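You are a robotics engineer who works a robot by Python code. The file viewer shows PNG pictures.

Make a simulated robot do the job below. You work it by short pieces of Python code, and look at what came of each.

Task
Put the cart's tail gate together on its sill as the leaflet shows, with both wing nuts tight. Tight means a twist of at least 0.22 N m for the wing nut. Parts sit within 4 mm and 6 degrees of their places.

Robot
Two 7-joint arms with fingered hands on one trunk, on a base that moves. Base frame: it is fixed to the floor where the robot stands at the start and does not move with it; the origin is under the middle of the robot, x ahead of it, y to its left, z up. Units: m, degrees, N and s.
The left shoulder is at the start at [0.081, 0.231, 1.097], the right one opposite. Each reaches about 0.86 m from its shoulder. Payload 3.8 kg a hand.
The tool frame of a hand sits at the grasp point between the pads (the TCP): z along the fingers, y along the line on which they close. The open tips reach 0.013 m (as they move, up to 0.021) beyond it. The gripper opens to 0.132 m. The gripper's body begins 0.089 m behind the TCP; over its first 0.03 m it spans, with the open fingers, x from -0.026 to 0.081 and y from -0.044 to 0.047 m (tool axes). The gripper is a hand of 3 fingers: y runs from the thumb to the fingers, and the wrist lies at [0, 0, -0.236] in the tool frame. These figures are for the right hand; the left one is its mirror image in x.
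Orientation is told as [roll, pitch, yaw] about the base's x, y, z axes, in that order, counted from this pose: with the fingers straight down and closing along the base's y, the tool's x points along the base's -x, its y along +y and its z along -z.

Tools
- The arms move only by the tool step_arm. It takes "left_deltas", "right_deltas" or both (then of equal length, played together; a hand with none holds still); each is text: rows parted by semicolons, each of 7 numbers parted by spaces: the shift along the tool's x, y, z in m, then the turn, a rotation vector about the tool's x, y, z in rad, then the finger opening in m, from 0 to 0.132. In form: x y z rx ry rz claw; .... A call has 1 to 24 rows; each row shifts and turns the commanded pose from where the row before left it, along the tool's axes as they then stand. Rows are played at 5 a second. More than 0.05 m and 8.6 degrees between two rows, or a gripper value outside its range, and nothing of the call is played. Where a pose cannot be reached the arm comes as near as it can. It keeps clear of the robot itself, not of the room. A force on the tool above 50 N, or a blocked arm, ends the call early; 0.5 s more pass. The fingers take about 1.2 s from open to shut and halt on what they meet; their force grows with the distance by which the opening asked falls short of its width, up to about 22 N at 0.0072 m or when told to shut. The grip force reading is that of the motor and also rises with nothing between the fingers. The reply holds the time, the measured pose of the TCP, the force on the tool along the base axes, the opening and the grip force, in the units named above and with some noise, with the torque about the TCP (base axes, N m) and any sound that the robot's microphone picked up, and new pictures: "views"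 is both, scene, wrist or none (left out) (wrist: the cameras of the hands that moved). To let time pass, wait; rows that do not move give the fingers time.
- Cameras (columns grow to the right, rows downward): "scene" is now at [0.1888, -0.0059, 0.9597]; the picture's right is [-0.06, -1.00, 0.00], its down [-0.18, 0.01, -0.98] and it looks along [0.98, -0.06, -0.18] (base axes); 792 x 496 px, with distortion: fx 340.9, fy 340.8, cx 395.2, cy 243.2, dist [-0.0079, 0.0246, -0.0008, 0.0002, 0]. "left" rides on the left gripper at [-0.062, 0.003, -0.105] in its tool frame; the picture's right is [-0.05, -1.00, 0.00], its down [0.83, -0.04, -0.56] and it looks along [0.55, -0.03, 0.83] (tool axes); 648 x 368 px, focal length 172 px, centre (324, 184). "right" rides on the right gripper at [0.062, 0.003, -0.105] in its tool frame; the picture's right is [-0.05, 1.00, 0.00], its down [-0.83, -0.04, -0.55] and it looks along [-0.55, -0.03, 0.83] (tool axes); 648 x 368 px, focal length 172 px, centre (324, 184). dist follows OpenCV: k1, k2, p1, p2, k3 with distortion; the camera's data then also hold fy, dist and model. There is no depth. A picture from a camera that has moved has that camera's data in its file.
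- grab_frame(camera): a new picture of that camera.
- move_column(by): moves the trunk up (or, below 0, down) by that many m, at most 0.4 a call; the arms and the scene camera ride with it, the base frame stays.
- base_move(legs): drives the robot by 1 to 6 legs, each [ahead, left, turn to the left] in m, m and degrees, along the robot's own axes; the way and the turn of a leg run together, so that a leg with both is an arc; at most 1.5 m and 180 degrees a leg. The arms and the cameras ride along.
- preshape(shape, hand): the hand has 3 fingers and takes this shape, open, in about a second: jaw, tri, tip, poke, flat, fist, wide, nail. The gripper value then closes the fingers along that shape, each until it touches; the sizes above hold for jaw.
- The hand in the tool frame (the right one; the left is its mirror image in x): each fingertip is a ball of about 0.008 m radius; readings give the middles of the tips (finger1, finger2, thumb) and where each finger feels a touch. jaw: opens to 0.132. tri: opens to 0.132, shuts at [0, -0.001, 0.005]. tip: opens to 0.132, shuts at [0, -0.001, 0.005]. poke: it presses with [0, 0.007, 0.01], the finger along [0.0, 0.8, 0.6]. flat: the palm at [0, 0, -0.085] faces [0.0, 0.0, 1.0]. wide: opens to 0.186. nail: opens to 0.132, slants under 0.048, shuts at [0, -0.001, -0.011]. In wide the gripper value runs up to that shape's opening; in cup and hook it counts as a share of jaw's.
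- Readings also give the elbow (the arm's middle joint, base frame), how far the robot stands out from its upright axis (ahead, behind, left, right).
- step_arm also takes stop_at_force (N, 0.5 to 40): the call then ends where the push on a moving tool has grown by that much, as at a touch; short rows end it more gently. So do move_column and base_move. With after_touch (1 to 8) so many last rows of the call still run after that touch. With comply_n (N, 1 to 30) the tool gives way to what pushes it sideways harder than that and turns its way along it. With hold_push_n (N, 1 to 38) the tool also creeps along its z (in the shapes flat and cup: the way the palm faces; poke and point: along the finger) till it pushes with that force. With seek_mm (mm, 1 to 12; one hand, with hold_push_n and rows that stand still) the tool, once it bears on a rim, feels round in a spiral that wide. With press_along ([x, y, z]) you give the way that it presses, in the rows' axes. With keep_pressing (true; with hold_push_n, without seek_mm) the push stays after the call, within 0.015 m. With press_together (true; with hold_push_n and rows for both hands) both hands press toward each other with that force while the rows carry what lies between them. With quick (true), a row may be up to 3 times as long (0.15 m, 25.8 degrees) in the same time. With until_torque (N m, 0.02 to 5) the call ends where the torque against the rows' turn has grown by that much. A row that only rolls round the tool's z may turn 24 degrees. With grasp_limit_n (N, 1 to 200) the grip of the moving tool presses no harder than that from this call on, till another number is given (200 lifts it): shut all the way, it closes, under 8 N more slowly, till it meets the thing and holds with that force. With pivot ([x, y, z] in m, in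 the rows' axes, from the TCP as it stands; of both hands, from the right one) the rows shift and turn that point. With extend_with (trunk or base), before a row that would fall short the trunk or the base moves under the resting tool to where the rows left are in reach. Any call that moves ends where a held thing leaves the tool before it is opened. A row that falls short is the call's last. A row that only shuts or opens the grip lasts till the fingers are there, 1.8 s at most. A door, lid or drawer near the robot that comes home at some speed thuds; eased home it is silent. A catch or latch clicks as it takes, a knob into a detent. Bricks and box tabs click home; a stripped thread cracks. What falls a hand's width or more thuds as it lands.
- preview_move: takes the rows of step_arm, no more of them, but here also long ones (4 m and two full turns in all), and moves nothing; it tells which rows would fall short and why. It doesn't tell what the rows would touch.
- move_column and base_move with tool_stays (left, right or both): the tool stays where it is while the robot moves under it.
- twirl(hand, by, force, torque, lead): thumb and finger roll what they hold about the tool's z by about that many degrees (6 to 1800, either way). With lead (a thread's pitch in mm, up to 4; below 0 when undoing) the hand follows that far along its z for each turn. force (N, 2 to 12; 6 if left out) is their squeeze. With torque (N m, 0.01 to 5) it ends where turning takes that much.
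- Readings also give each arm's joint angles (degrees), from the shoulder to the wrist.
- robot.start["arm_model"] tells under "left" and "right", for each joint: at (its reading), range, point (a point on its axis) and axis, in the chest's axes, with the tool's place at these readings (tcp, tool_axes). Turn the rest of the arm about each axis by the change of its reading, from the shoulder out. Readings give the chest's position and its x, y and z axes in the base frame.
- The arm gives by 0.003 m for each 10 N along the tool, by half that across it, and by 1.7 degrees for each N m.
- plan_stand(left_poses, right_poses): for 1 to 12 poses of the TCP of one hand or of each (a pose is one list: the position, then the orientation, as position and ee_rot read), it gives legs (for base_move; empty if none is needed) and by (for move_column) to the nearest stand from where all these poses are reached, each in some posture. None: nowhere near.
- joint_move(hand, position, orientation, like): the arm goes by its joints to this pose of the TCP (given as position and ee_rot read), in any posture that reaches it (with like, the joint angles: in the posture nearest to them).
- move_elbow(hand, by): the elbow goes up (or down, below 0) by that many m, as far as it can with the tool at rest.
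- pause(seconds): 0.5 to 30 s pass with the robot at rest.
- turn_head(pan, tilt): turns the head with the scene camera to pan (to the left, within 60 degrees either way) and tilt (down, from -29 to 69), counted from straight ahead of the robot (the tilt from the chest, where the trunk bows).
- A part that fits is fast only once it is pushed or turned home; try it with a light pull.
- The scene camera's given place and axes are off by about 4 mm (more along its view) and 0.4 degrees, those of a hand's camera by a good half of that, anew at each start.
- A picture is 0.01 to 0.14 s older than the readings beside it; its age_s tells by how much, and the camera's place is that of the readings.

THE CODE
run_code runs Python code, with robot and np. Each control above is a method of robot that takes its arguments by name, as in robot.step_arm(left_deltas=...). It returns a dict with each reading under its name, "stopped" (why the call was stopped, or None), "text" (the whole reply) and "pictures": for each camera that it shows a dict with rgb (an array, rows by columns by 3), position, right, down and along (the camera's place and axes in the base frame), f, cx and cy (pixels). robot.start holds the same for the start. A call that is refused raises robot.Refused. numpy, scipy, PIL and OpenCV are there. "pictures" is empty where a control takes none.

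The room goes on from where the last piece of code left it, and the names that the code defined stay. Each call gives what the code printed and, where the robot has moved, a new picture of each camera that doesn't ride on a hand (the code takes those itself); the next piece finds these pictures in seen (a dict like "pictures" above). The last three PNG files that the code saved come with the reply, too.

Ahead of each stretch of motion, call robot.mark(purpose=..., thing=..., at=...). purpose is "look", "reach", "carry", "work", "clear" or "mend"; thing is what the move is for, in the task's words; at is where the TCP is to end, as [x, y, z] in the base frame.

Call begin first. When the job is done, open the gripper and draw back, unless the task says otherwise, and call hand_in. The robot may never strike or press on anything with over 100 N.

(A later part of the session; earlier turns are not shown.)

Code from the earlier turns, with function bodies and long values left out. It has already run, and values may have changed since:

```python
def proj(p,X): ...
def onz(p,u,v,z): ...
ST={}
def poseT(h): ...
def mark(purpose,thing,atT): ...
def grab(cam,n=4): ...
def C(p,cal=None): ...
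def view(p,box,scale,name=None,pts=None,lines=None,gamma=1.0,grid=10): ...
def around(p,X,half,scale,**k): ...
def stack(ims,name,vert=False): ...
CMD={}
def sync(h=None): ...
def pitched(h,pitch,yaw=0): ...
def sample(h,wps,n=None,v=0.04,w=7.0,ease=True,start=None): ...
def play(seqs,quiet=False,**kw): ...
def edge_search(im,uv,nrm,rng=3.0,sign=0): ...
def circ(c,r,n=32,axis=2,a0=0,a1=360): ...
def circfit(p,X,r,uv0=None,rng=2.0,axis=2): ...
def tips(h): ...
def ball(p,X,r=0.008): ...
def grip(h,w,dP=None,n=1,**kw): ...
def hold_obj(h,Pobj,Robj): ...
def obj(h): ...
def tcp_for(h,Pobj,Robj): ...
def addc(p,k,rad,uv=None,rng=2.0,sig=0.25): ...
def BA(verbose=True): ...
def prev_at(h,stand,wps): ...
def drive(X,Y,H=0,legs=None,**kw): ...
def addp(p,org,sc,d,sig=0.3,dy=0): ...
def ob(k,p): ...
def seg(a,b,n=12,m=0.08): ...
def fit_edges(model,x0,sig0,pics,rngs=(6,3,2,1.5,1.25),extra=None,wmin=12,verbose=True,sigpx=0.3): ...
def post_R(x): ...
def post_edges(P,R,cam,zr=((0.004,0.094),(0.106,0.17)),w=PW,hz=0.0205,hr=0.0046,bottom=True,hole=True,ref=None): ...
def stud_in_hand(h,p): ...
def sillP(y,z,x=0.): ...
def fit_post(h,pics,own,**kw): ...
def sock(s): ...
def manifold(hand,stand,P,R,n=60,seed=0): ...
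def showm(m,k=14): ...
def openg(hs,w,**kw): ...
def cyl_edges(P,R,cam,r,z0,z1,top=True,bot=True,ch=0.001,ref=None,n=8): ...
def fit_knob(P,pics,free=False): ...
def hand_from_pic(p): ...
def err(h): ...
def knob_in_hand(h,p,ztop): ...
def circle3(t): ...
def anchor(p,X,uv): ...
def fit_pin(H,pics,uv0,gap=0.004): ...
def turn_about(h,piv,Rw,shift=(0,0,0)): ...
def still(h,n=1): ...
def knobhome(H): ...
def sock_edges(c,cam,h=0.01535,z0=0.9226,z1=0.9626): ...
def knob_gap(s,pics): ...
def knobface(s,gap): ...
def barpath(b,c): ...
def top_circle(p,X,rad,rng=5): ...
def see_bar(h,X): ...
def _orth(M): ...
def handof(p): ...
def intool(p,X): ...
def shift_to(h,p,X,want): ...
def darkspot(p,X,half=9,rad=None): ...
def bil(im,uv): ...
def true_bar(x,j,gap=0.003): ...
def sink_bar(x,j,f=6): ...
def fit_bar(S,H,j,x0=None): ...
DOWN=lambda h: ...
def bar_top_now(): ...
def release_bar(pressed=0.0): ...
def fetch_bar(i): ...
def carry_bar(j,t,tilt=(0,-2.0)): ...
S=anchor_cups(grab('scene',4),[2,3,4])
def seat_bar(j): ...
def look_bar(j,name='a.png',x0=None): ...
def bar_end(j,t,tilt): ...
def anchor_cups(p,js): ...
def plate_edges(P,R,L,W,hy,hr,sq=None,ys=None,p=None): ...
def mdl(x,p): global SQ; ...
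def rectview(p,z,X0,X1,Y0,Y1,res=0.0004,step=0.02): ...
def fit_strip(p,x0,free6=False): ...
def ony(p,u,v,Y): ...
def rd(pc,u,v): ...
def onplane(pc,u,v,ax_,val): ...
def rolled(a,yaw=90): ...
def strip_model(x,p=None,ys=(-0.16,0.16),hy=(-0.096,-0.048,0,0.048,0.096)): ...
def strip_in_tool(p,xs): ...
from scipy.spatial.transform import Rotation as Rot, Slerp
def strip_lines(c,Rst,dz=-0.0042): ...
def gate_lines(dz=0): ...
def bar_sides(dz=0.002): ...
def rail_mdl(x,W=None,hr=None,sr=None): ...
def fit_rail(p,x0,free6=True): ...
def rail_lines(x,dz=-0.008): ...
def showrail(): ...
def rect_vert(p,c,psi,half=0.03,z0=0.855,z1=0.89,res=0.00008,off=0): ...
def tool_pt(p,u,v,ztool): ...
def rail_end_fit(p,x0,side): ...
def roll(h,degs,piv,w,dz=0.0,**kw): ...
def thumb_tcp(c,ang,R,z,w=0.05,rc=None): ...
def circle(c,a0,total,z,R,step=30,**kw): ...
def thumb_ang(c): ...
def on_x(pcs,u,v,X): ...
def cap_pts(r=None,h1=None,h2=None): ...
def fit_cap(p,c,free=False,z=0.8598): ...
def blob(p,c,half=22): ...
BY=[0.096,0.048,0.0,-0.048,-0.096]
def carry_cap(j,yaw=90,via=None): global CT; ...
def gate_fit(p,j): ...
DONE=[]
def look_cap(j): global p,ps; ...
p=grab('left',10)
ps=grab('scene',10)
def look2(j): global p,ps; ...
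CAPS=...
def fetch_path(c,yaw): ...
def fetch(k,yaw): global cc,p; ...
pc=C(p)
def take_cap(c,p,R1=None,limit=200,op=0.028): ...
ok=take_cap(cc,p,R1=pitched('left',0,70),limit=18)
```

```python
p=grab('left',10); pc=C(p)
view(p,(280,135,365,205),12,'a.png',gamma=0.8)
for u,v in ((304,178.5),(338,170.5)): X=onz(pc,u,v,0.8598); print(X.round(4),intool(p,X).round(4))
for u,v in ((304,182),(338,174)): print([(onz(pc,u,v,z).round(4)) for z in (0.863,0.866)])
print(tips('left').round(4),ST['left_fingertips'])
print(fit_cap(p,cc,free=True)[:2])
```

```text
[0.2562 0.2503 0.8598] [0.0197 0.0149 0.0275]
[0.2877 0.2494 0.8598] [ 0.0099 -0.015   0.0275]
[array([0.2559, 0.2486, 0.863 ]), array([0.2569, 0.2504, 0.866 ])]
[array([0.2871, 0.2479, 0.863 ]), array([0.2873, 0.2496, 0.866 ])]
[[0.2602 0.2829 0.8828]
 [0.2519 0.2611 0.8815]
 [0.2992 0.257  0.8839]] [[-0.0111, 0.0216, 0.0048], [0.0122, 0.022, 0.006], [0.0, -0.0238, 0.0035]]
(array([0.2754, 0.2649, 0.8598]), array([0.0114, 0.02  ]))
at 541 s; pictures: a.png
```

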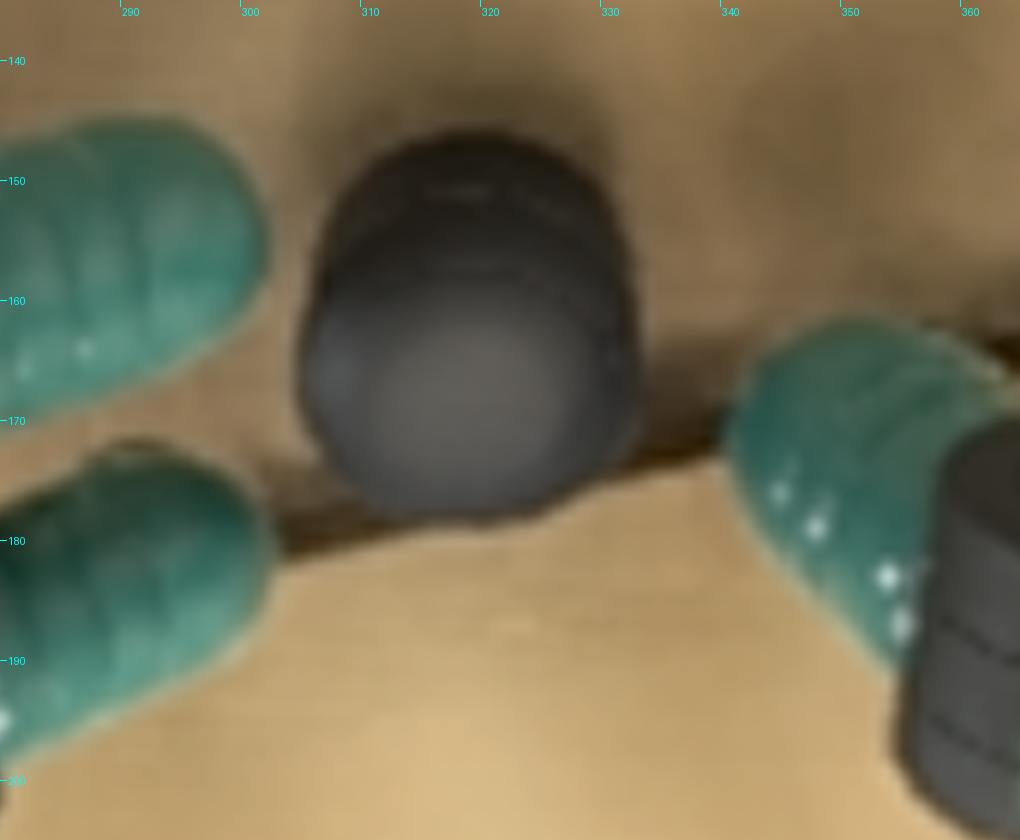

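```python
sync('left'); P0,R0=CMD['left']; P0=P0.copy(); R1=pitched('left',0,74)
G=np.array([P0[0]+0.0,P0[1]+0.0025,0.8778])
r=play({'left':[(np.r_[G[:2],0.8855],R1,0.028),(np.r_[G[:2],0.882],R1,0.028),(np.r_[G[:2],0.8795],R1,0.028),(G,R1,0.028)]},stop_at_force=4)
p=grab('left',6); i0=view(p,(280,130,360,210),6,None,gamma=0.7)
c2,_,_=fit_cap(p,cc); e=intool(p,c2); print('before closing',e)
if not r['stopped'] and poseT('left')[0][2]<0.880:
    Q,R0=CMD['left']
    r=play({'left':[(Q,R0,0.021),(Q,R0,0.0),(Q,R0,0.0),(Q,R0,0.0)]},grasp_limit_n=18)
    print(ST['left_touch'],ST['left_fingertips'])
p=grab('left',6); i1=view(p,(280,130,360,210),6,None,gamma=0.7); stack([i0,i1],'a.png')
```

```text
left joints allow a turn about the tool's z of: [170.0, -180.0]
t 542.5 stopped None stand [ -0.31    -0.1459 -25.3   ]
left [0.2775 0.2677 0.8832] rpy [ 0.1  0.  74.2] z [-0.0017  0.0005 -1.    ] F [-0.4121 -0.0127 -0.5   ] M [-0.0056 -0.0536  0.    ] w 0.0272 g 0.1 q [  85.   98. -113.   79.  -65.   58.   -2.]
   err mm [0.7209 0.0943 5.4   ] deg [0.0274 0.0962 0.2   ]
before closing [0.0023 0.0011 0.0227]
at 543 s; pictures: scene, a.png
```

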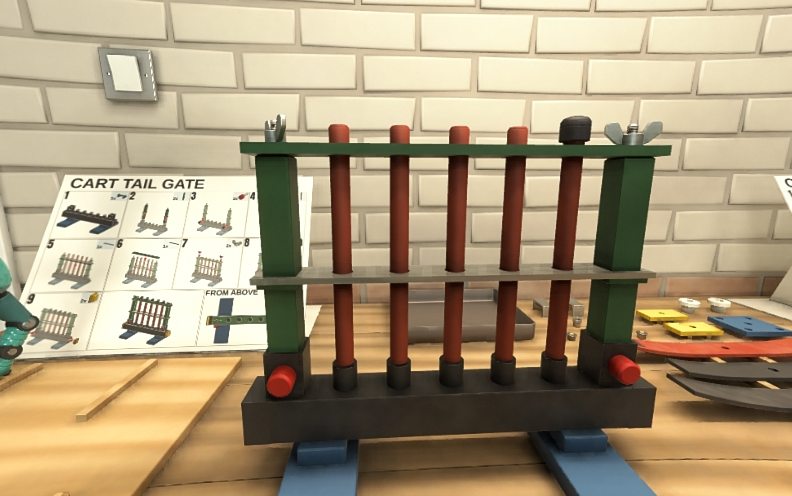

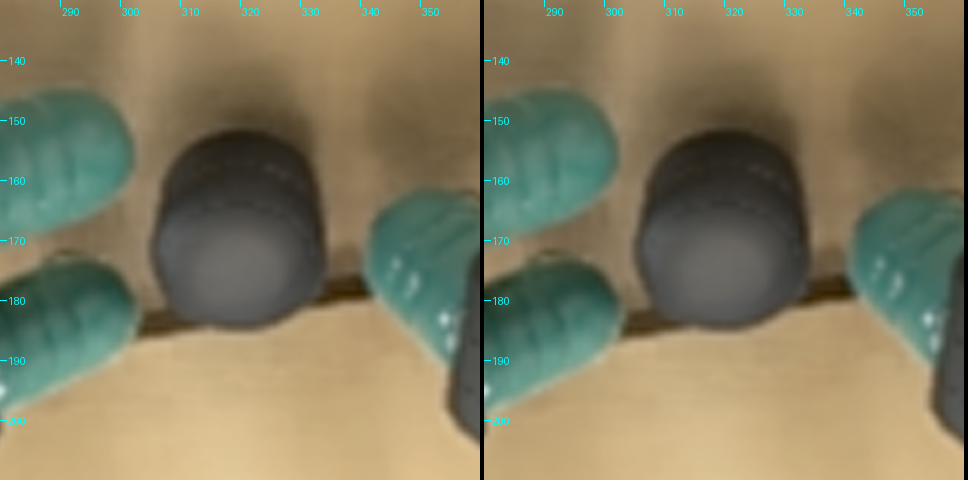

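```python
sync('left'); P0,R0=CMD['left']; P0=P0.copy()
G=P0+np.array([-0.0002,0,-0.005])+R0@np.array([0.001,-0.0005,0])
r=play({'left':[(0.5*(P0+G),R0,0.028),(G,R0,0.028),(G,R0,0.028)]})
if ST['left_ft_force'][2]<2.5 and poseT('left')[0][2]<0.8800:
    r=play({'left':[(G,R0,0.021),(G,R0,0.0),(G,R0,0.0),(G,R0,0.0)]},grasp_limit_n=18)
    print(ST['left_touch'],ST['left_fingertips'])
p=grab('left',6); i1=view(p,(280,130,360,210),6,'a.png',gamma=0.7)
```

```text
left joints allow a turn about the tool's z of: [170.0, -180.0]
t 543.2 stopped None stand [ -0.31    -0.1459 -25.3   ]
left [0.2779 0.2666 0.8778] rpy [ 0.   0.  74.2] z [ 0.  0. -1.] F [-0.492  1.004 -0.1  ] M [-0.0111 -0.0343  0.01  ] w 0.0272 g 0.0 q [  84.   98. -113.   79.  -65.   58.   -2.]
   err mm [ 0.3869  0.0671 -0.3991] deg [-0.0272 -0.0962 -0.    ]
left_mean force: [0.0, 0.14, -0.09] | left_touch: [[-0.0067, 0.0106, 0.0039], [0.0077, 0.0112, 0.0044], [0.001, -0.0089, 0.0037]] | right_mean force: [-0.2, 0.07, 0.04] | left joints allow a turn about the tool's z of: [170.0, -180.0]
t 544.8 stopped None stand [ -0.31    -0.1459 -25.3   ]
left [0.2778 0.2666 0.8779] rpy [ 0.1  0.  74.2] z [-0.0017  0.0005 -1.    ] F [-0.1234  0.069   0.2   ] M [-0.0261 -0.0178 -0.01  ] w 0.0202 g 12.3 q [  84.   98. -113.   79.  -65.   58.   -2.]
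   err mm [ 0.2907  0.0399 -0.2991] deg [0. 0. 0.]
[[-0.0067, 0.0106, 0.0039], [0.0077, 0.0112, 0.0044], [0.001, -0.0089, 0.0037]] [[-0.0118, 0.0153, 0.0045], [0.0117, 0.0156, 0.0059], [0.0004, -0.0148, 0.0022]]
at 545 s; pictures: scene, a.png
```

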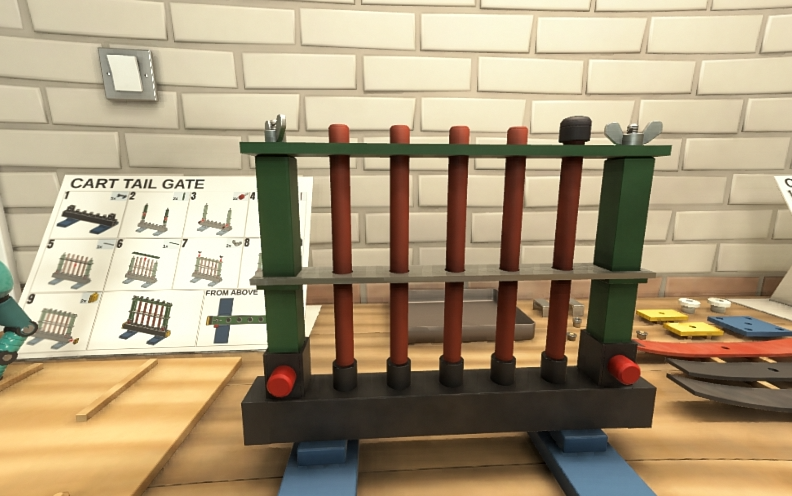

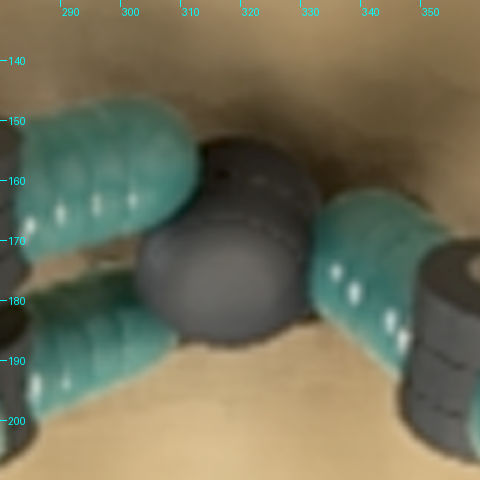

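```python
p=grab('left',10); c2,sz,L=fit_cap(p,cc); CTc=intool(p,c2); print('cap base in tool (camera)',CTc.round(4),circle3(ST['left_touch']))
view(p,(295,140,345,195),12,'a.png',gamma=0.6,lines=L);
```

```text
cap base in tool (camera) [0.0019 0.0026 0.0178] (array([0.0009, 0.0023]), np.float64(0.011214986731840482))
at 545 s; pictures: a.png
```

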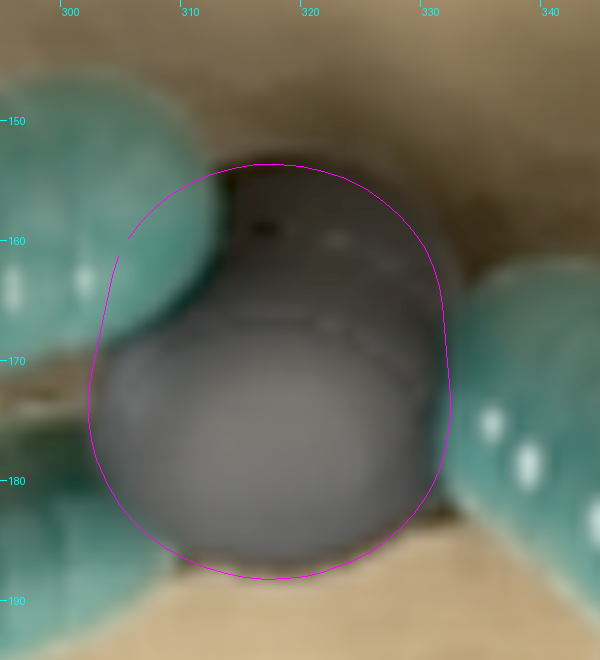

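```python
def carry_cap(j,tgt,yaw=90,via=None,zh=1.184):
    sync('left'); P0,R0=CMD['left']; P0=P0.copy()
    R1=pitched('left',0,yaw)
    G=sillP(BY[j],zh)-R1@np.array([tgt[0],tgt[1],0]); G[2]=zh
    mark('carry','cap',np.r_[G[:2],1.15])
    wl=[(P0+[0,0,0.035],R0,0.0)]+(via or [])
    mid=np.array([0.6*G[0]+0.4*P0[0],max(-0.03,min(P0[1]-0.09,0.10)),1.14 if P0[1]>0.15 else 1.17])
    wl+=[(mid,R1,0.0)]
    if G[1]<-0.2: wl+=[(np.array([G[0],G[1]+0.09,1.205]),R1,0.0)]
    else: wl+=[(np.array([G[0],G[1]+0.06,1.203]),R1,0.0)]
    wl+=[(G+[0,0.012,0.010],R1,0.0),(G,R1,0.0)]
    s=sample('left',wl); A=np.array([q[0] for q in s]); m=(A[:,1]<-0.07)&(A[:,1]>G[1]+0.03)
    print('lowest over the gate',A[m,2].min() if m.any() else None); assert not m.any() or A[m,2].min()>1.183
    return play({'left':s+[s[-1]]*2})
def bar_fit(j):
    global p
    p=grab('left',12); xg,L=gate_fit(p,j); bt=np.array([xg[0],xg[1],xg[2]+0.0152])
    mdl=lambda x,p:[circ([x[0],x[1],bt[2]],0.0058,16,a0=10,a1=170)]
    x,sd=fit_edges(mdl,bt[:2],[.002,.002],[p],rngs=(3,2.5,2),verbose=True,wmin=6)
    b=np.r_[x,bt[2]]; print('hole',bt.round(4),'bar',b.round(4),'bar in tool',intool(p,b).round(4))
    around(p,bt,(28,30),11,name='a.png',gamma=0.7,lines=mdl(x,p)+[circ(b-[0,0,0.0152],0.008,16,a0=0,a1=180)])
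    return intool(p,b)
TG=np.array([-0.0003,0.0016]); carry_cap(3,TG); e=bar_fit(3); print(ST['left_touch'])
```

```text
lowest over the gate 1.1923638528479317
left_mean force: [0.01, 0.03, -0.14] | left_touch: [[-0.0074, 0.0097, 0.0045], [0.0088, 0.0114, 0.0045], [0.0006, -0.0081, 0.003]] | right_mean force: [-0.2, -0.19, -0.06] | left joints allow a turn about the tool's z of: [250.0, -100.0]
t 549.2 stopped None stand [ -0.31    -0.1459 -25.3   ]
left [ 0.1606 -0.31    1.184 ] rpy [-0.2 -0.1 89.8] z [ 0.0035  0.0017 -1.    ] F [-1.0148  0.6482  0.6   ] M [ 0.0027 -0.0096  0.    ] w 0.017 g 12.7 q [122.  38. -87.  66. -61.  97.  79.]
   err mm [-3.0894  0.4061 -0.    ] deg [ 0.0997 -0.2002 -0.2002]
   left 16 of 16 med 0.25
hole [ 0.1623 -0.3105  1.1463] bar [ 0.1617 -0.3117  1.1463] bar in tool [ 0.0003 -0.0016  0.037 ]
[[-0.0074, 0.0097, 0.0045], [0.0088, 0.0114, 0.0045], [0.0006, -0.0081, 0.003]]
at 549 s; pictures: scene, a.png
```

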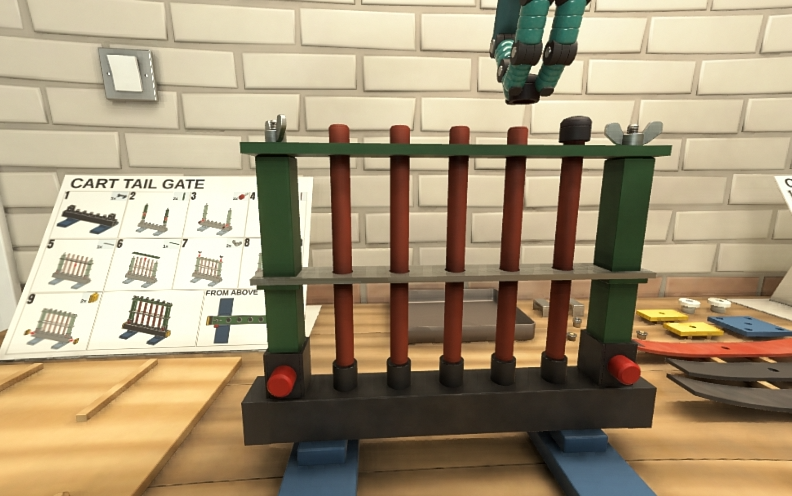

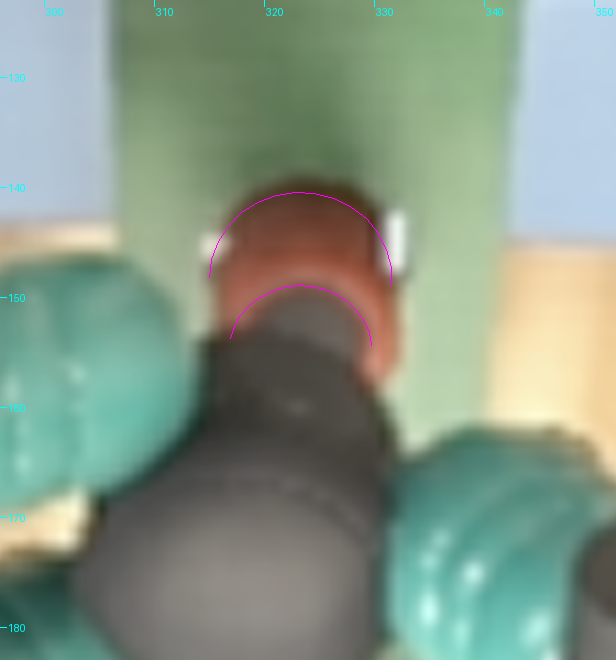

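```python
def seat(j,dxy,e):
    global ps
    sync('left'); P0,R0=CMD['left']; P0=P0.copy(); R1=R0
    d=R0@np.array([dxy[0],dxy[1],e[2]-0.016-0.004])
    mark('work','cap',P0+d-[0,0,0.016])
    play({'left':[(P0+d*[a,a,b],R1,0.0) for a,b in ((0.6,0.25),(1,0.6),(1,0.88),(1,1))]},grasp_limit_n=200)
    q=grab('left',6); i0=view(q,(295,135,345,195),8,None,gamma=0.7)
    P0,R0=CMD['left']
    r=play({'left':[(P0,R0,0.0)]*3},hold_push_n=18,seek_mm=2.5)
    ps=grab('scene',6); i1=around(ps,sillP(BY[j],1.146),(30,30),8,name=None,gamma=0.5); stack([i0,i1],'a.png')
    return 'snap' in r['text']
ok=seat(3,(-0.0004,-0.0042),e); print(ok)
```

```text
left_touch: [[-0.0073, 0.0104, 0.0028], [0.0091, 0.0109, 0.005], [0.0016, -0.0094, 0.0034]] | left joints allow a turn about the tool's z of: [250.0, -100.0]
t 550.4 stopped None stand [ -0.31    -0.1459 -25.3   ]
left [ 0.1642 -0.3085  1.166 ] rpy [-0.2 -0.1 89.8] z [ 0.0035  0.0017 -1.    ] F [ 1.5522  0.0235 -0.4   ] M [ 0.0289  0.0082 -0.02  ] w 0.0175 g 15.6 q [121.  39. -88.  68. -62.  95.  79.]
   err mm [-0.6171  1.032  -0.9986] deg [0. 0. 0.]
left_mean force: [0.06, 0.17, 7.51] | left_touch: [[-0.0064, 0.0107, 0.0032], [0.0094, 0.0117, 0.0043], [0.0006, -0.0095, 0.0014]] | right_mean force: [-0.1, 0.08, 0.12] | left joints allow a turn about the tool's z of: [250.0, -120.0] | the left tool went since the first touch: [0.0013, -0.0001, -0.0025] | heard: snap | stopped in row 3 (left hand): it sank and bears again, or is held from two sides; the commanded pose is now the measured one
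t 553.4 stopped stopped in row 3 (left hand): it sank and bears again, or is held from two sides; the commanded pose is now the measured one stand [ -0.31   -0.146 -25.3  ]
left [ 0.1656 -0.3093  1.1517] rpy [ 0.9  1.  90.1] z [-0.0157 -0.0175 -0.9997] F [-0.2324  0.4539  4.3   ] M [-0.0109  0.0385  0.01  ] w 0.0177 g 22.0 q [119.  40. -88.  70. -62.  93.  80.]
   err mm [0. 0. 0.] deg [0. 0. 0.]
True
at 553 s; pictures: scene, a.png
```

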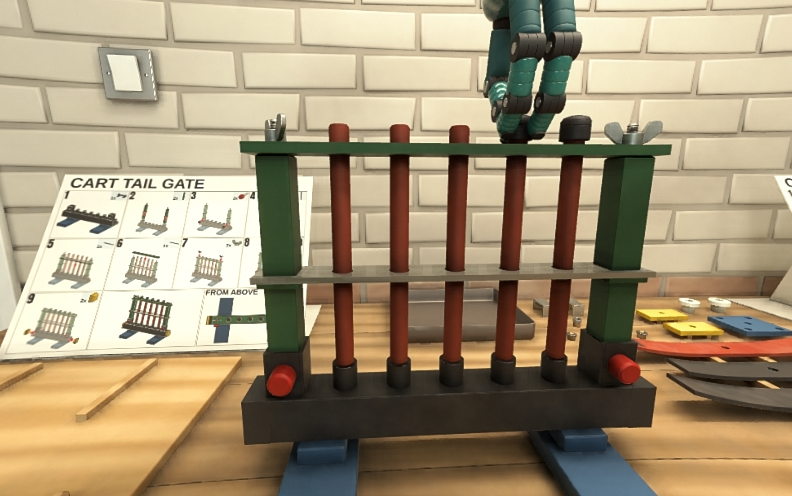

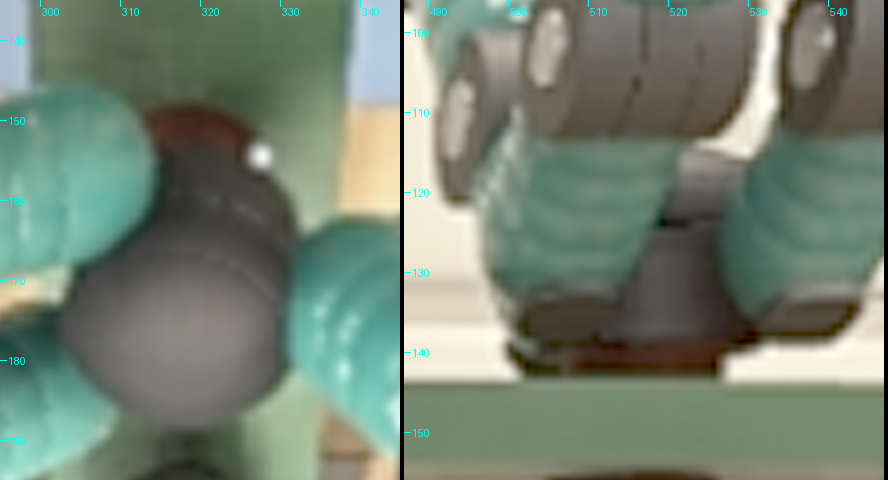

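```python
DONE.append(3)
c=CAPS['c']
ims=[]
for nm in ['LCAP','pp','pS','S','SN','SM','LN1','LN']:
    q=globals()[nm]
    try:
        u,v=proj(C(q),c[None]+[0,0,0.01])[0]; pc=C(q); d=(c-pc['position'])@np.array(pc['along'])
        print(nm,q.get('name'),round(u),round(v),round(d,3),np.round(pc['position'],3))
    except Exception as ex: print(nm,ex)
```

```text
LCAP left 570 -479 0.155 [ 0.13  -0.049  1.305]
pp left 967 -203 0.054 [0.151 0.287 0.964]
pS left 842 -157 0.064 [0.154 0.286 0.977]
S scene 127 301 0.543 [-0.146 -0.112  1.09 ]
SN scene 127 303 0.544 [-0.145 -0.113  1.093]
SM scene 127 303 0.544 [-0.145 -0.113  1.092]
LN1 left 677 24 0.112 [0.109 0.306 1.01 ]
LN left 274 251 0.658 [ 0.159 -0.226  1.27 ]
at 553 s; pictures: none, as the robot has not moved
```

```python
i1=around(S,c+[0,0,0.03],(110,70),6,name='a.png',pts=np.array([c,c+[0.034,0.04,0.068],c+[0.05,0,0.068]]))
```

```text
at 553 s; pictures: a.png
```

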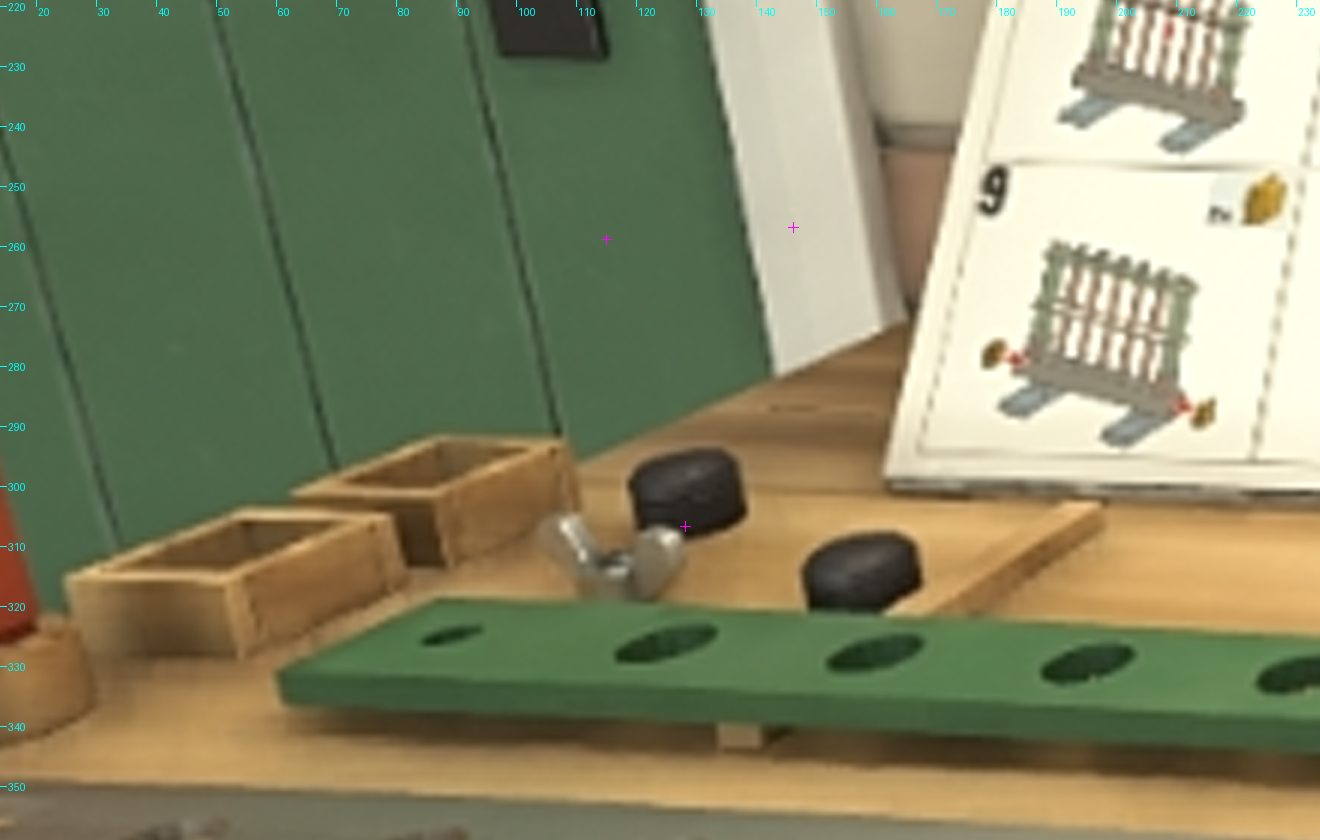

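```python
fetch('c',130)
```

```text
left_mean force: [-0.17, 0.02, 0.05] | right_mean force: [-0.07, -0.16, -0.11] | left joints allow a turn about the tool's z of: [250.0, -120.0]
lowest over the gate 1.1966961486869343
left joints allow a turn about the tool's z of: [200.0, -140.0]
t 561.4 stopped None stand [ -0.31    -0.1459 -25.3   ]
left [0.3252 0.3544 0.9212] rpy [ -0.5   1.  129.6] z [ 0.0178 -0.0079 -0.9998] F [-0.0962 -0.0272  0.3   ] M [-0.0192 -0.0054  0.    ] w 0.0296 g 0.1 q [  77.   91. -105.   49.  -54.   70.   30.]
   err mm [ 4.2662 -0.1754  7.2   ] deg [-0.4482 -1.0242 -0.3956]
blob [0.3191 0.3524 0.8715] 399 fit [0.3198 0.3509 0.8598] in tool [-0.0022  0.0066  0.0607]
at 561 s; pictures: scene, a.png
```

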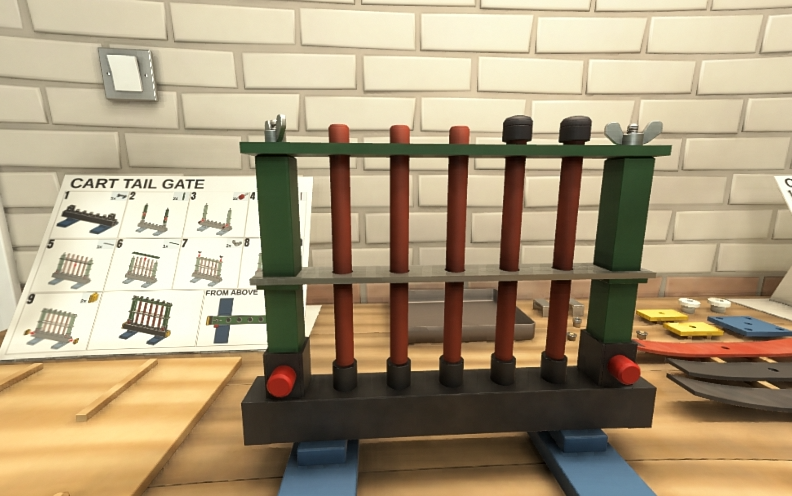

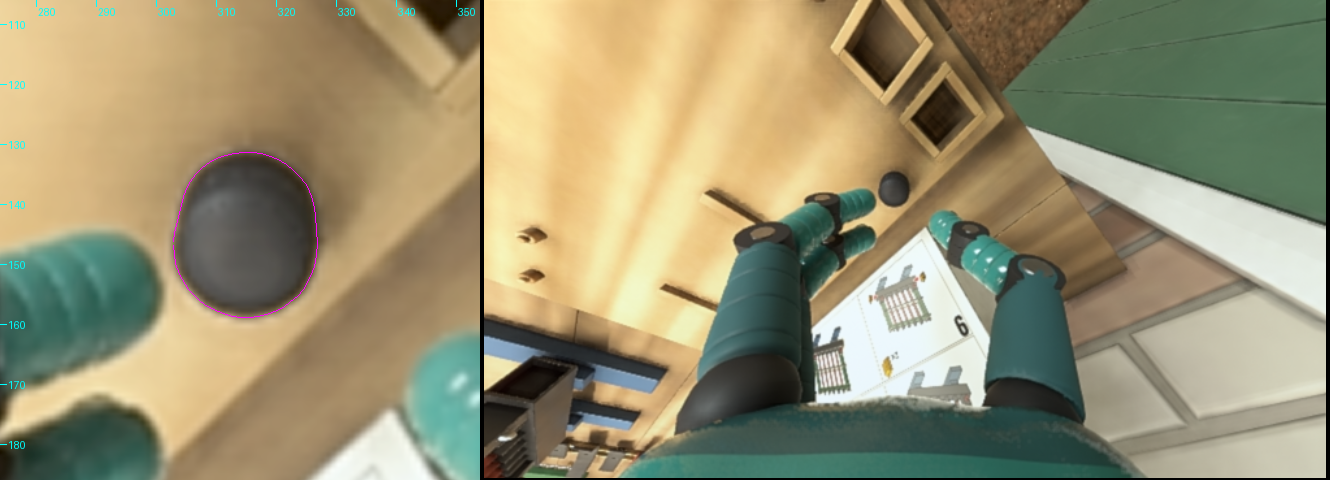

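```python
mark('reach','cap',cc+[0,0,0.0177])
ok=take_cap(cc,p,R1=pitched('left',0,130),limit=18); print(ok)
```

```text
d [-0.0029 -0.0021 -0.0435]
left joints allow a turn about the tool's z of: [200.0, -150.0]
t 563.7 stopped None stand [ -0.31    -0.1459 -25.3   ]
left [0.3198 0.3523 0.8777] rpy [ -0.   -0.2 130.2] z [-0.0023  0.0027 -1.    ] F [ 0.0399 -0.5083 -0.4   ] M [ 0.0123 -0.0069 -0.04  ] w 0.0281 g 0.1 q [  71.   88. -105.   48.  -51.   66.   30.]
   err mm [-2.5174 -0.0318 -0.013 ] deg [0.153  0.1288 0.2   ]
before closing [0.0008 0.0007 0.0181]
left_mean force: [0.08, 0.02, 0.67] | left_touch: [[-0.009, 0.0107, 0.0038], [0.0083, 0.0101, 0.0043], [-0.0014, -0.0088, 0.0036]] | right_mean force: [0.03, -0.22, -0.21] | left joints allow a turn about the tool's z of: [200.0, -150.0]
t 565.2 stopped None stand [ -0.31    -0.1459 -25.3   ]
left [0.3221 0.3521 0.877 ] rpy [ -0.1  -0.2 130.2] z [-0.0009  0.0038 -1.    ] F [ 0.0817 -0.2887  0.6   ] M [-0.0042 -0.022   0.    ] w 0.0139 g 12.4 q [  71.   88. -105.   47.  -51.   66.   30.]
   err mm [-1.6753  0.1489 -0.713 ] deg [0.2174 0.0523 0.1998]
[[-0.009, 0.0107, 0.0038], [0.0083, 0.0101, 0.0043], [-0.0014, -0.0088, 0.0036]] [[-0.0114, 0.0148, 0.0042], [0.012, 0.0142, 0.0045], [0.0002, -0.0151, 0.0042]]
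True
at 565 s; pictures: scene, a.png
```

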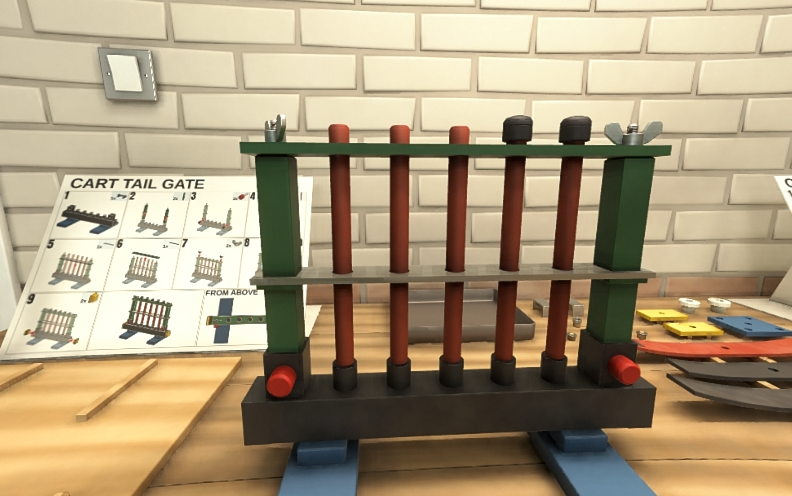

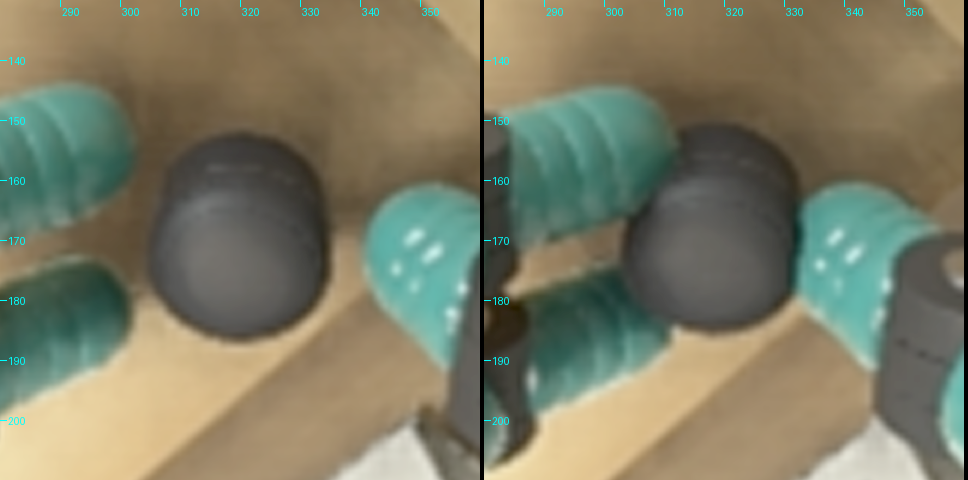

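```python
TG=np.array([-0.001,0.0018]); carry_cap(2,TG,via=[(np.array([0.29,0.31,0.97]),pitched('left',0,120),0.0)]); e=bar_fit(2); print(ST['left_touch'])
```

```text
lowest over the gate 1.1973062260588305
left_mean force: [-0.19, -0.16, -0.09] | left_touch: [[-0.0078, 0.0099, 0.0035], [0.0088, 0.0095, 0.0044], [-0.0011, -0.0091, 0.0037]] | right_mean force: [0.0, -0.12, -0.02] | left joints allow a turn about the tool's z of: [250.0, -100.0]
t 570.6 stopped None stand [ -0.31    -0.1459 -25.3   ]
left [ 0.1683 -0.2653  1.1815] rpy [ 0.1  0.1 90.2] z [-0.0017 -0.0018 -1.    ] F [-0.0018 -0.728  -0.4   ] M [-0.0165 -0.0151  0.    ] w 0.0132 g 12.6 q [121.  47. -86.  75. -62.  97.  80.]
   err mm [ 4.8945 -2.2003 -2.5   ] deg [-0.1002  0.0998  0.1999]
   left 16 of 16 med 0.23
hole [ 0.1626 -0.2627  1.1461] bar [ 0.1628 -0.2629  1.1461] bar in tool [-0.0033  0.0059  0.0361]
[[-0.0078, 0.0099, 0.0035], [0.0088, 0.0095, 0.0044], [-0.0011, -0.0091, 0.0037]]
at 571 s; pictures: scene, a.png
```

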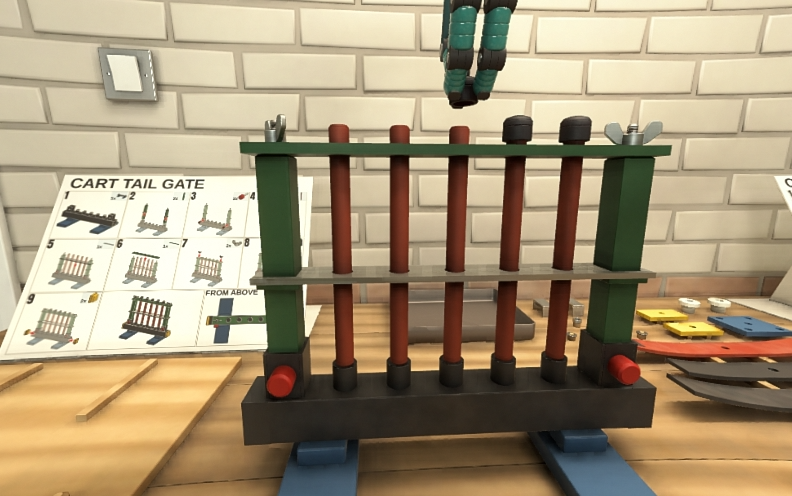

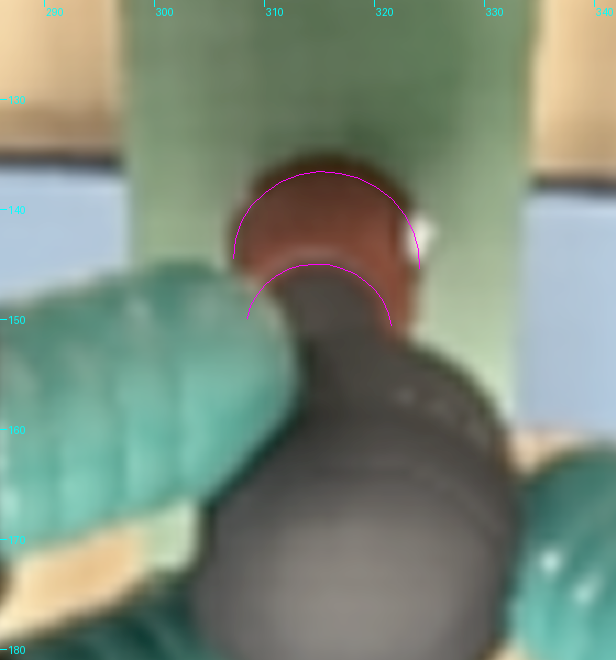

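```python
ok=seat(2,(-0.0021,0.0040),e); print(ok)
```

```text
left_touch: [[-0.0079, 0.0112, 0.004], [0.0081, 0.0101, 0.0039], [-0.0005, -0.0092, 0.0044]] | left joints allow a turn about the tool's z of: [260.0, -120.0]
t 571.7 stopped None stand [ -0.31    -0.1459 -25.3   ]
left [ 0.1647 -0.264   1.1679] rpy [ 0.1  0.1 90.3] z [-0.0017 -0.0018 -1.    ] F [-0.2051  0.3577  0.7   ] M [-0.0027  0.0096 -0.02  ] w 0.0132 g 16.0 q [120.  48. -86.  78. -62.  95.  81.]
   err mm [ 0.4533 -0.7851  2.4503] deg [-0.   0.   0.1]
left_mean force: [-0.01, 0.64, 6.13] | left_touch: [[-0.0094, 0.0108, 0.0046], [0.0078, 0.0098, 0.004], [0.0001, -0.0083, 0.0015]] | right_mean force: [0.21, -0.09, -0.05] | left joints allow a turn about the tool's z of: [260.0, -120.0] | the left tool went since the first touch: [0.0004, -0.0003, -0.0026] | heard: snap | stopped in row 3 (left hand): it sank and bears again, or is held from two sides; the commanded pose is now the measured one
t 574.6 stopped stopped in row 3 (left hand): it sank and bears again, or is held from two sides; the commanded pose is now the measured one stand [ -0.31    -0.1459 -25.3   ]
left [ 0.1652 -0.2641  1.151 ] rpy [ 1.2 -0.3 90.3] z [-0.021   0.0051 -0.9998] F [-0.6299  0.7571  2.3   ] M [0.0414 0.0741 0.    ] w 0.0145 g 22.2 q [118.  47. -86.  79. -62.  94.  81.]
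   err mm [0. 0. 0.] deg [0. 0. 0.]
True
at 575 s; pictures: scene, a.png
```

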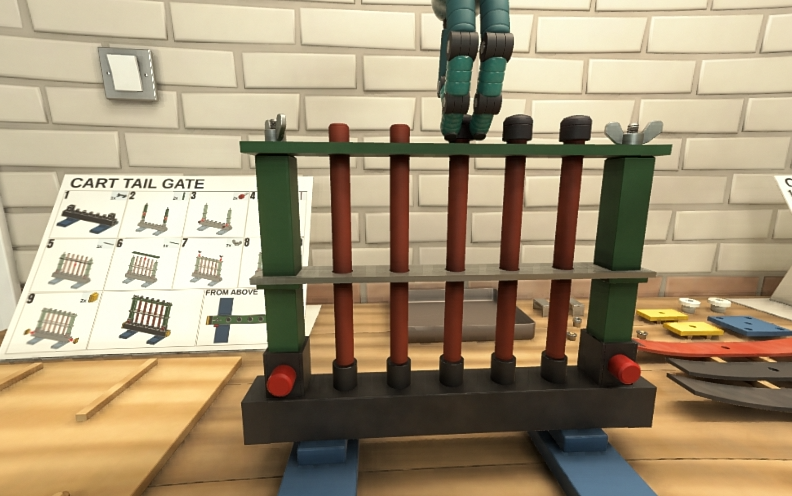

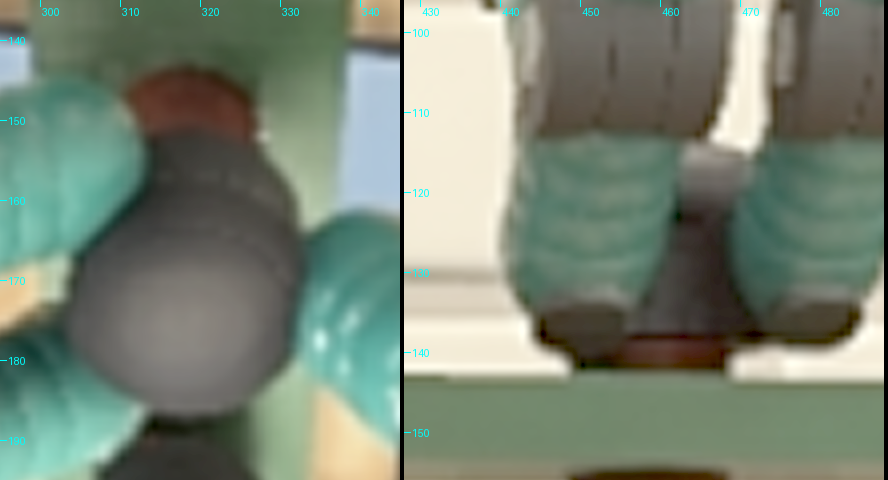

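```python
DONE.append(2); fetch('a',90); LA_=p
```

```text
left_mean force: [-0.03, 0.12, 0.74] | right_mean force: [-0.14, -0.05, -0.04] | left joints allow a turn about the tool's z of: [260.0, -120.0]
lowest over the gate 1.1967476972383564
left joints allow a turn about the tool's z of: [190.0, -140.0]
t 581.7 stopped None stand [ -0.31    -0.1459 -25.3   ]
left [0.0342 0.2782 0.9198] rpy [-0.8  0.4 90.4] z [ 0.014  -0.0069 -0.9999] F [ 0.2051 -0.3577 -0.4   ] M [-0.0205  0.0358 -0.01  ] w 0.0286 g 0.0 q [  78.  141. -109.  131.  -85.   56.   26.]
   err mm [-3.2641 -0.766   5.8   ] deg [-0.3972 -0.8014  0.4028]
blob [0.0324 0.2758 0.8715] 373 fit [0.0327 0.2751 0.8598] in tool [0.0019 0.0017 0.0599]
at 582 s; pictures: scene, a.png
```

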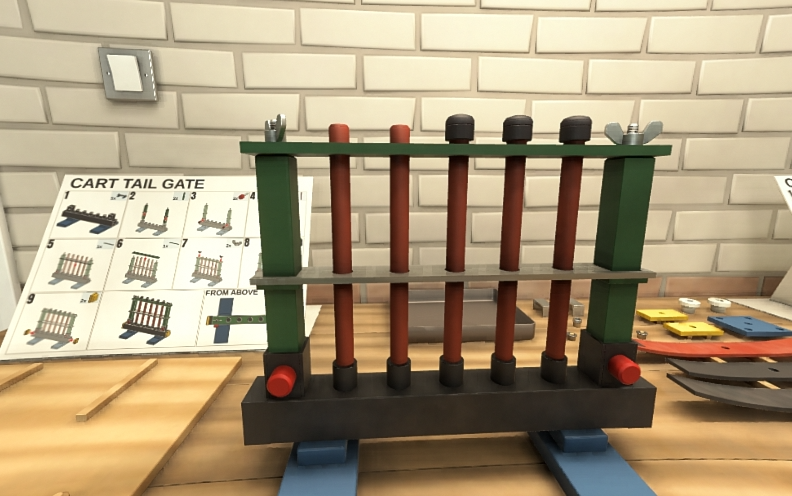

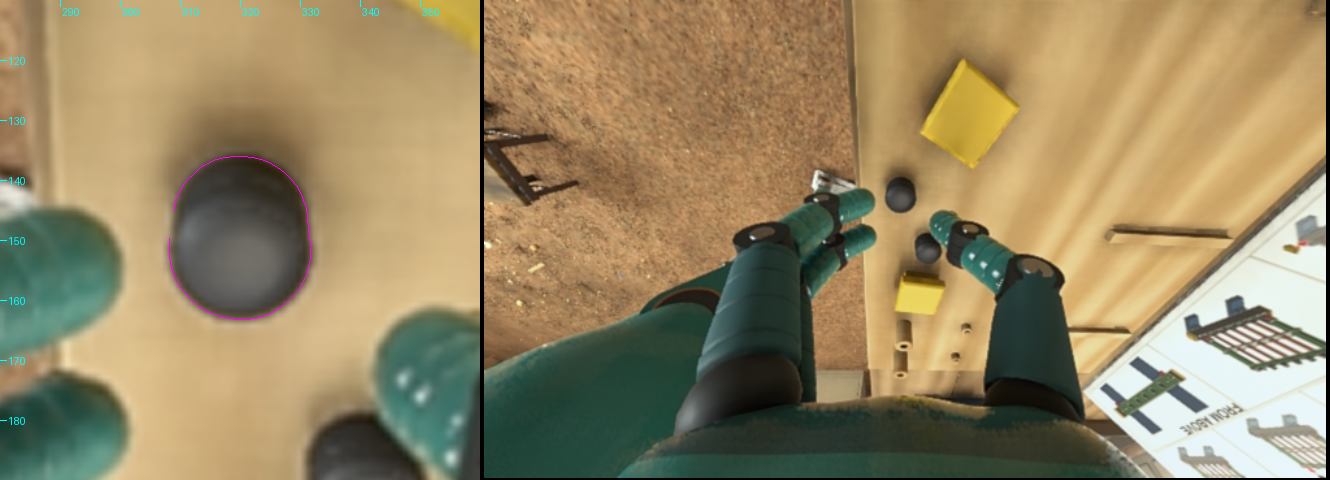

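```python
mark('reach','cap',cc+[0,0,0.0177])
ok=take_cap(cc,p,R1=pitched('left',0,90),limit=18); print(ok)
LA2=grab('left',10)
if ok:
    carry_cap(1,TG); e=bar_fit(1); print(ST['left_touch'])
```

```text
d [ 0.001  -0.003  -0.0424]
left joints allow a turn about the tool's z of: [200.0, -140.0]
t 584.6 stopped None stand [ -0.31    -0.1459 -25.3   ]
left [0.0379 0.277  0.8769] rpy [-0.3 -0.2 89.9] z [ 0.0052  0.0035 -1.    ] F [0.1525 0.5628 0.    ] M [ 0.0054 -0.0192  0.01  ] w 0.0267 g 0.1 q [  77.  134. -116.  129.  -92.   48.   31.]
   err mm [ 2.6313  1.8015 -0.5448] deg [ 0.1997 -0.3002 -0.1005]
before closing [-0.0005  0.0031  0.0168]
left_mean force: [0.17, 0.03, 0.25] | left_touch: [[-0.0078, 0.0113, 0.0045], [0.0078, 0.01, 0.0032], [0.0001, -0.0079, 0.0026]] | right_mean force: [0.14, -0.11, 0.13] | left joints allow a turn about the tool's z of: [200.0, -140.0]
t 586.0 stopped None stand [ -0.31    -0.1459 -25.3   ]
left [0.0379 0.277  0.8769] rpy [-0.3 -0.2 89.9] z [ 0.0052  0.0035 -1.    ] F [-0.521   0.3722  0.7   ] M [0. 0. 0.] w 0.0188 g 18.2 q [  77.  134. -116.  129.  -92.   48.   31.]
   err mm [ 3.1633  2.2341 -0.5448] deg [ 0.1997 -0.3002 -0.1005]
[[-0.0078, 0.0113, 0.0045], [0.0078, 0.01, 0.0032], [0.0001, -0.0079, 0.0026]] [[-0.0119, 0.0162, 0.0044], [0.0123, 0.014, 0.0036], [-0.0005, -0.0144, 0.0033]]
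True
lowest over the gate 1.2014299003335267
left_mean force: [-0.14, -0.23, -0.22] | left_touch: [[-0.0094, 0.0111, 0.0038], [0.0085, 0.0092, 0.0036], [0.0005, -0.0091, 0.0031]] | right_mean force: [-0.23, 0.08, -0.21] | left joints allow a turn about the tool's z of: [260.0, -90.0]
t 589.9 stopped None stand [ -0.31    -0.1459 -25.3   ]
left [ 0.1591 -0.214   1.1838] rpy [-0.   0.1 89.8] z [-0.     -0.0017 -1.    ] F [ 0.423  -1.1274 -0.2   ] M [ 0.0274 -0.0234 -0.01  ] w 0.0167 g 18.2 q [114.  55. -74.  87. -66. 102.  84.]
   err mm [-3.8687  1.1297 -0.2   ] deg [-0.1     0.0002 -0.2   ]
   left 10 of 16 med 0.15
hole [ 0.1608 -0.2153  1.1463] bar [ 0.1621 -0.2153  1.1463] bar in tool [-0.0009 -0.0036  0.0383]
[[-0.0094, 0.0111, 0.0038], [0.0085, 0.0092, 0.0036], [0.0005, -0.0091, 0.0031]]
at 590 s; pictures: scene, a.png
```

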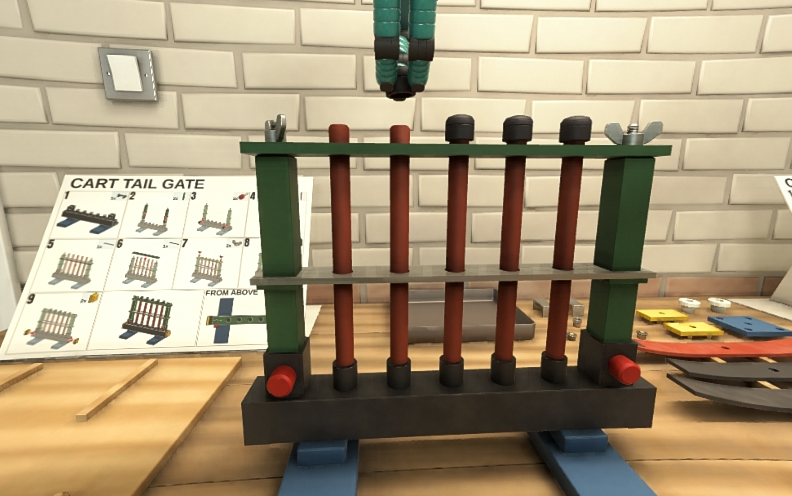

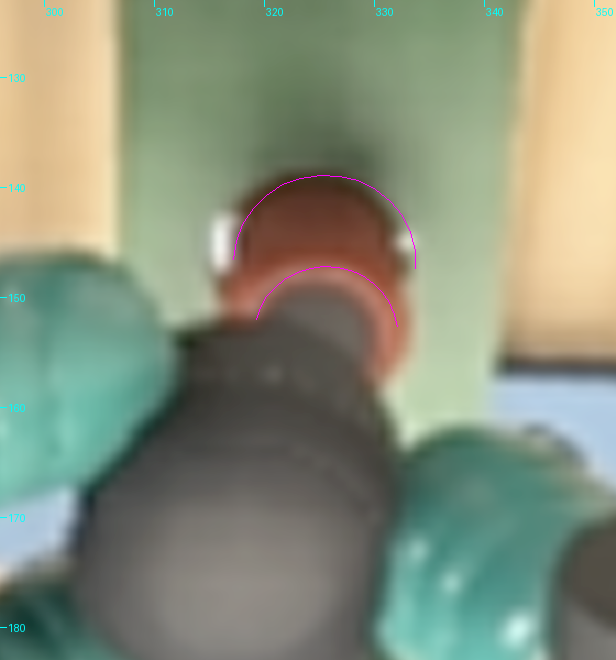

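```python
ok=seat(1,(0.0009,-0.0053),e); print(ok)
```

```text
left_touch: [[-0.0096, 0.0112, 0.003], [0.0078, 0.0104, 0.0033], [-0.0003, -0.0086, 0.0025]] | left joints allow a turn about the tool's z of: [260.0, -90.0]
t 591.1 stopped None stand [ -0.31    -0.1459 -25.3   ]
left [ 0.1647 -0.2169  1.1664] rpy [ 0.1  0.2 89.8] z [-0.0018 -0.0035 -1.    ] F [ 0.0944 -0.7008 -0.7   ] M [0.0289 0.0082 0.02  ] w 0.0169 g 21.9 q [112.  55. -75.  87. -68. 101.  84.]
   err mm [ 0.3003 -1.9346  0.8807] deg [-0.0997  0.1003 -0.0003]
left_mean force: [0.25, 0.24, 6.67] | left_touch: [[-0.0091, 0.0105, 0.0042], [0.0082, 0.0085, 0.0045], [0.0001, -0.0082, 0.0025]] | right_mean force: [-0.13, -0.06, -0.05] | left joints allow a turn about the tool's z of: [260.0, -90.0] | the left tool went since the first touch: [-0.0012, 0.0008, -0.0123] | heard: snap | stopped in row 3 (left hand): it sank and bears again, or is held from two sides; the commanded pose is now the measured one
t 597.5 stopped stopped in row 3 (left hand): it sank and bears again, or is held from two sides; the commanded pose is now the measured one stand [ -0.31    -0.1459 -25.3   ]
left [ 0.1626 -0.2176  1.1478] rpy [ 0.3 -2.9 90.2] z [-0.0054  0.0506 -0.9987] F [0.2215 0.6862 2.7   ] M [ 0.0138  0.0247 -0.03  ] w 0.0176 g 22.0 q [111.  53. -76.  88. -68. 101.  85.]
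   err mm [0. 0. 0.] deg [0. 0. 0.]
True
at 598 s; pictures: scene, a.png
```

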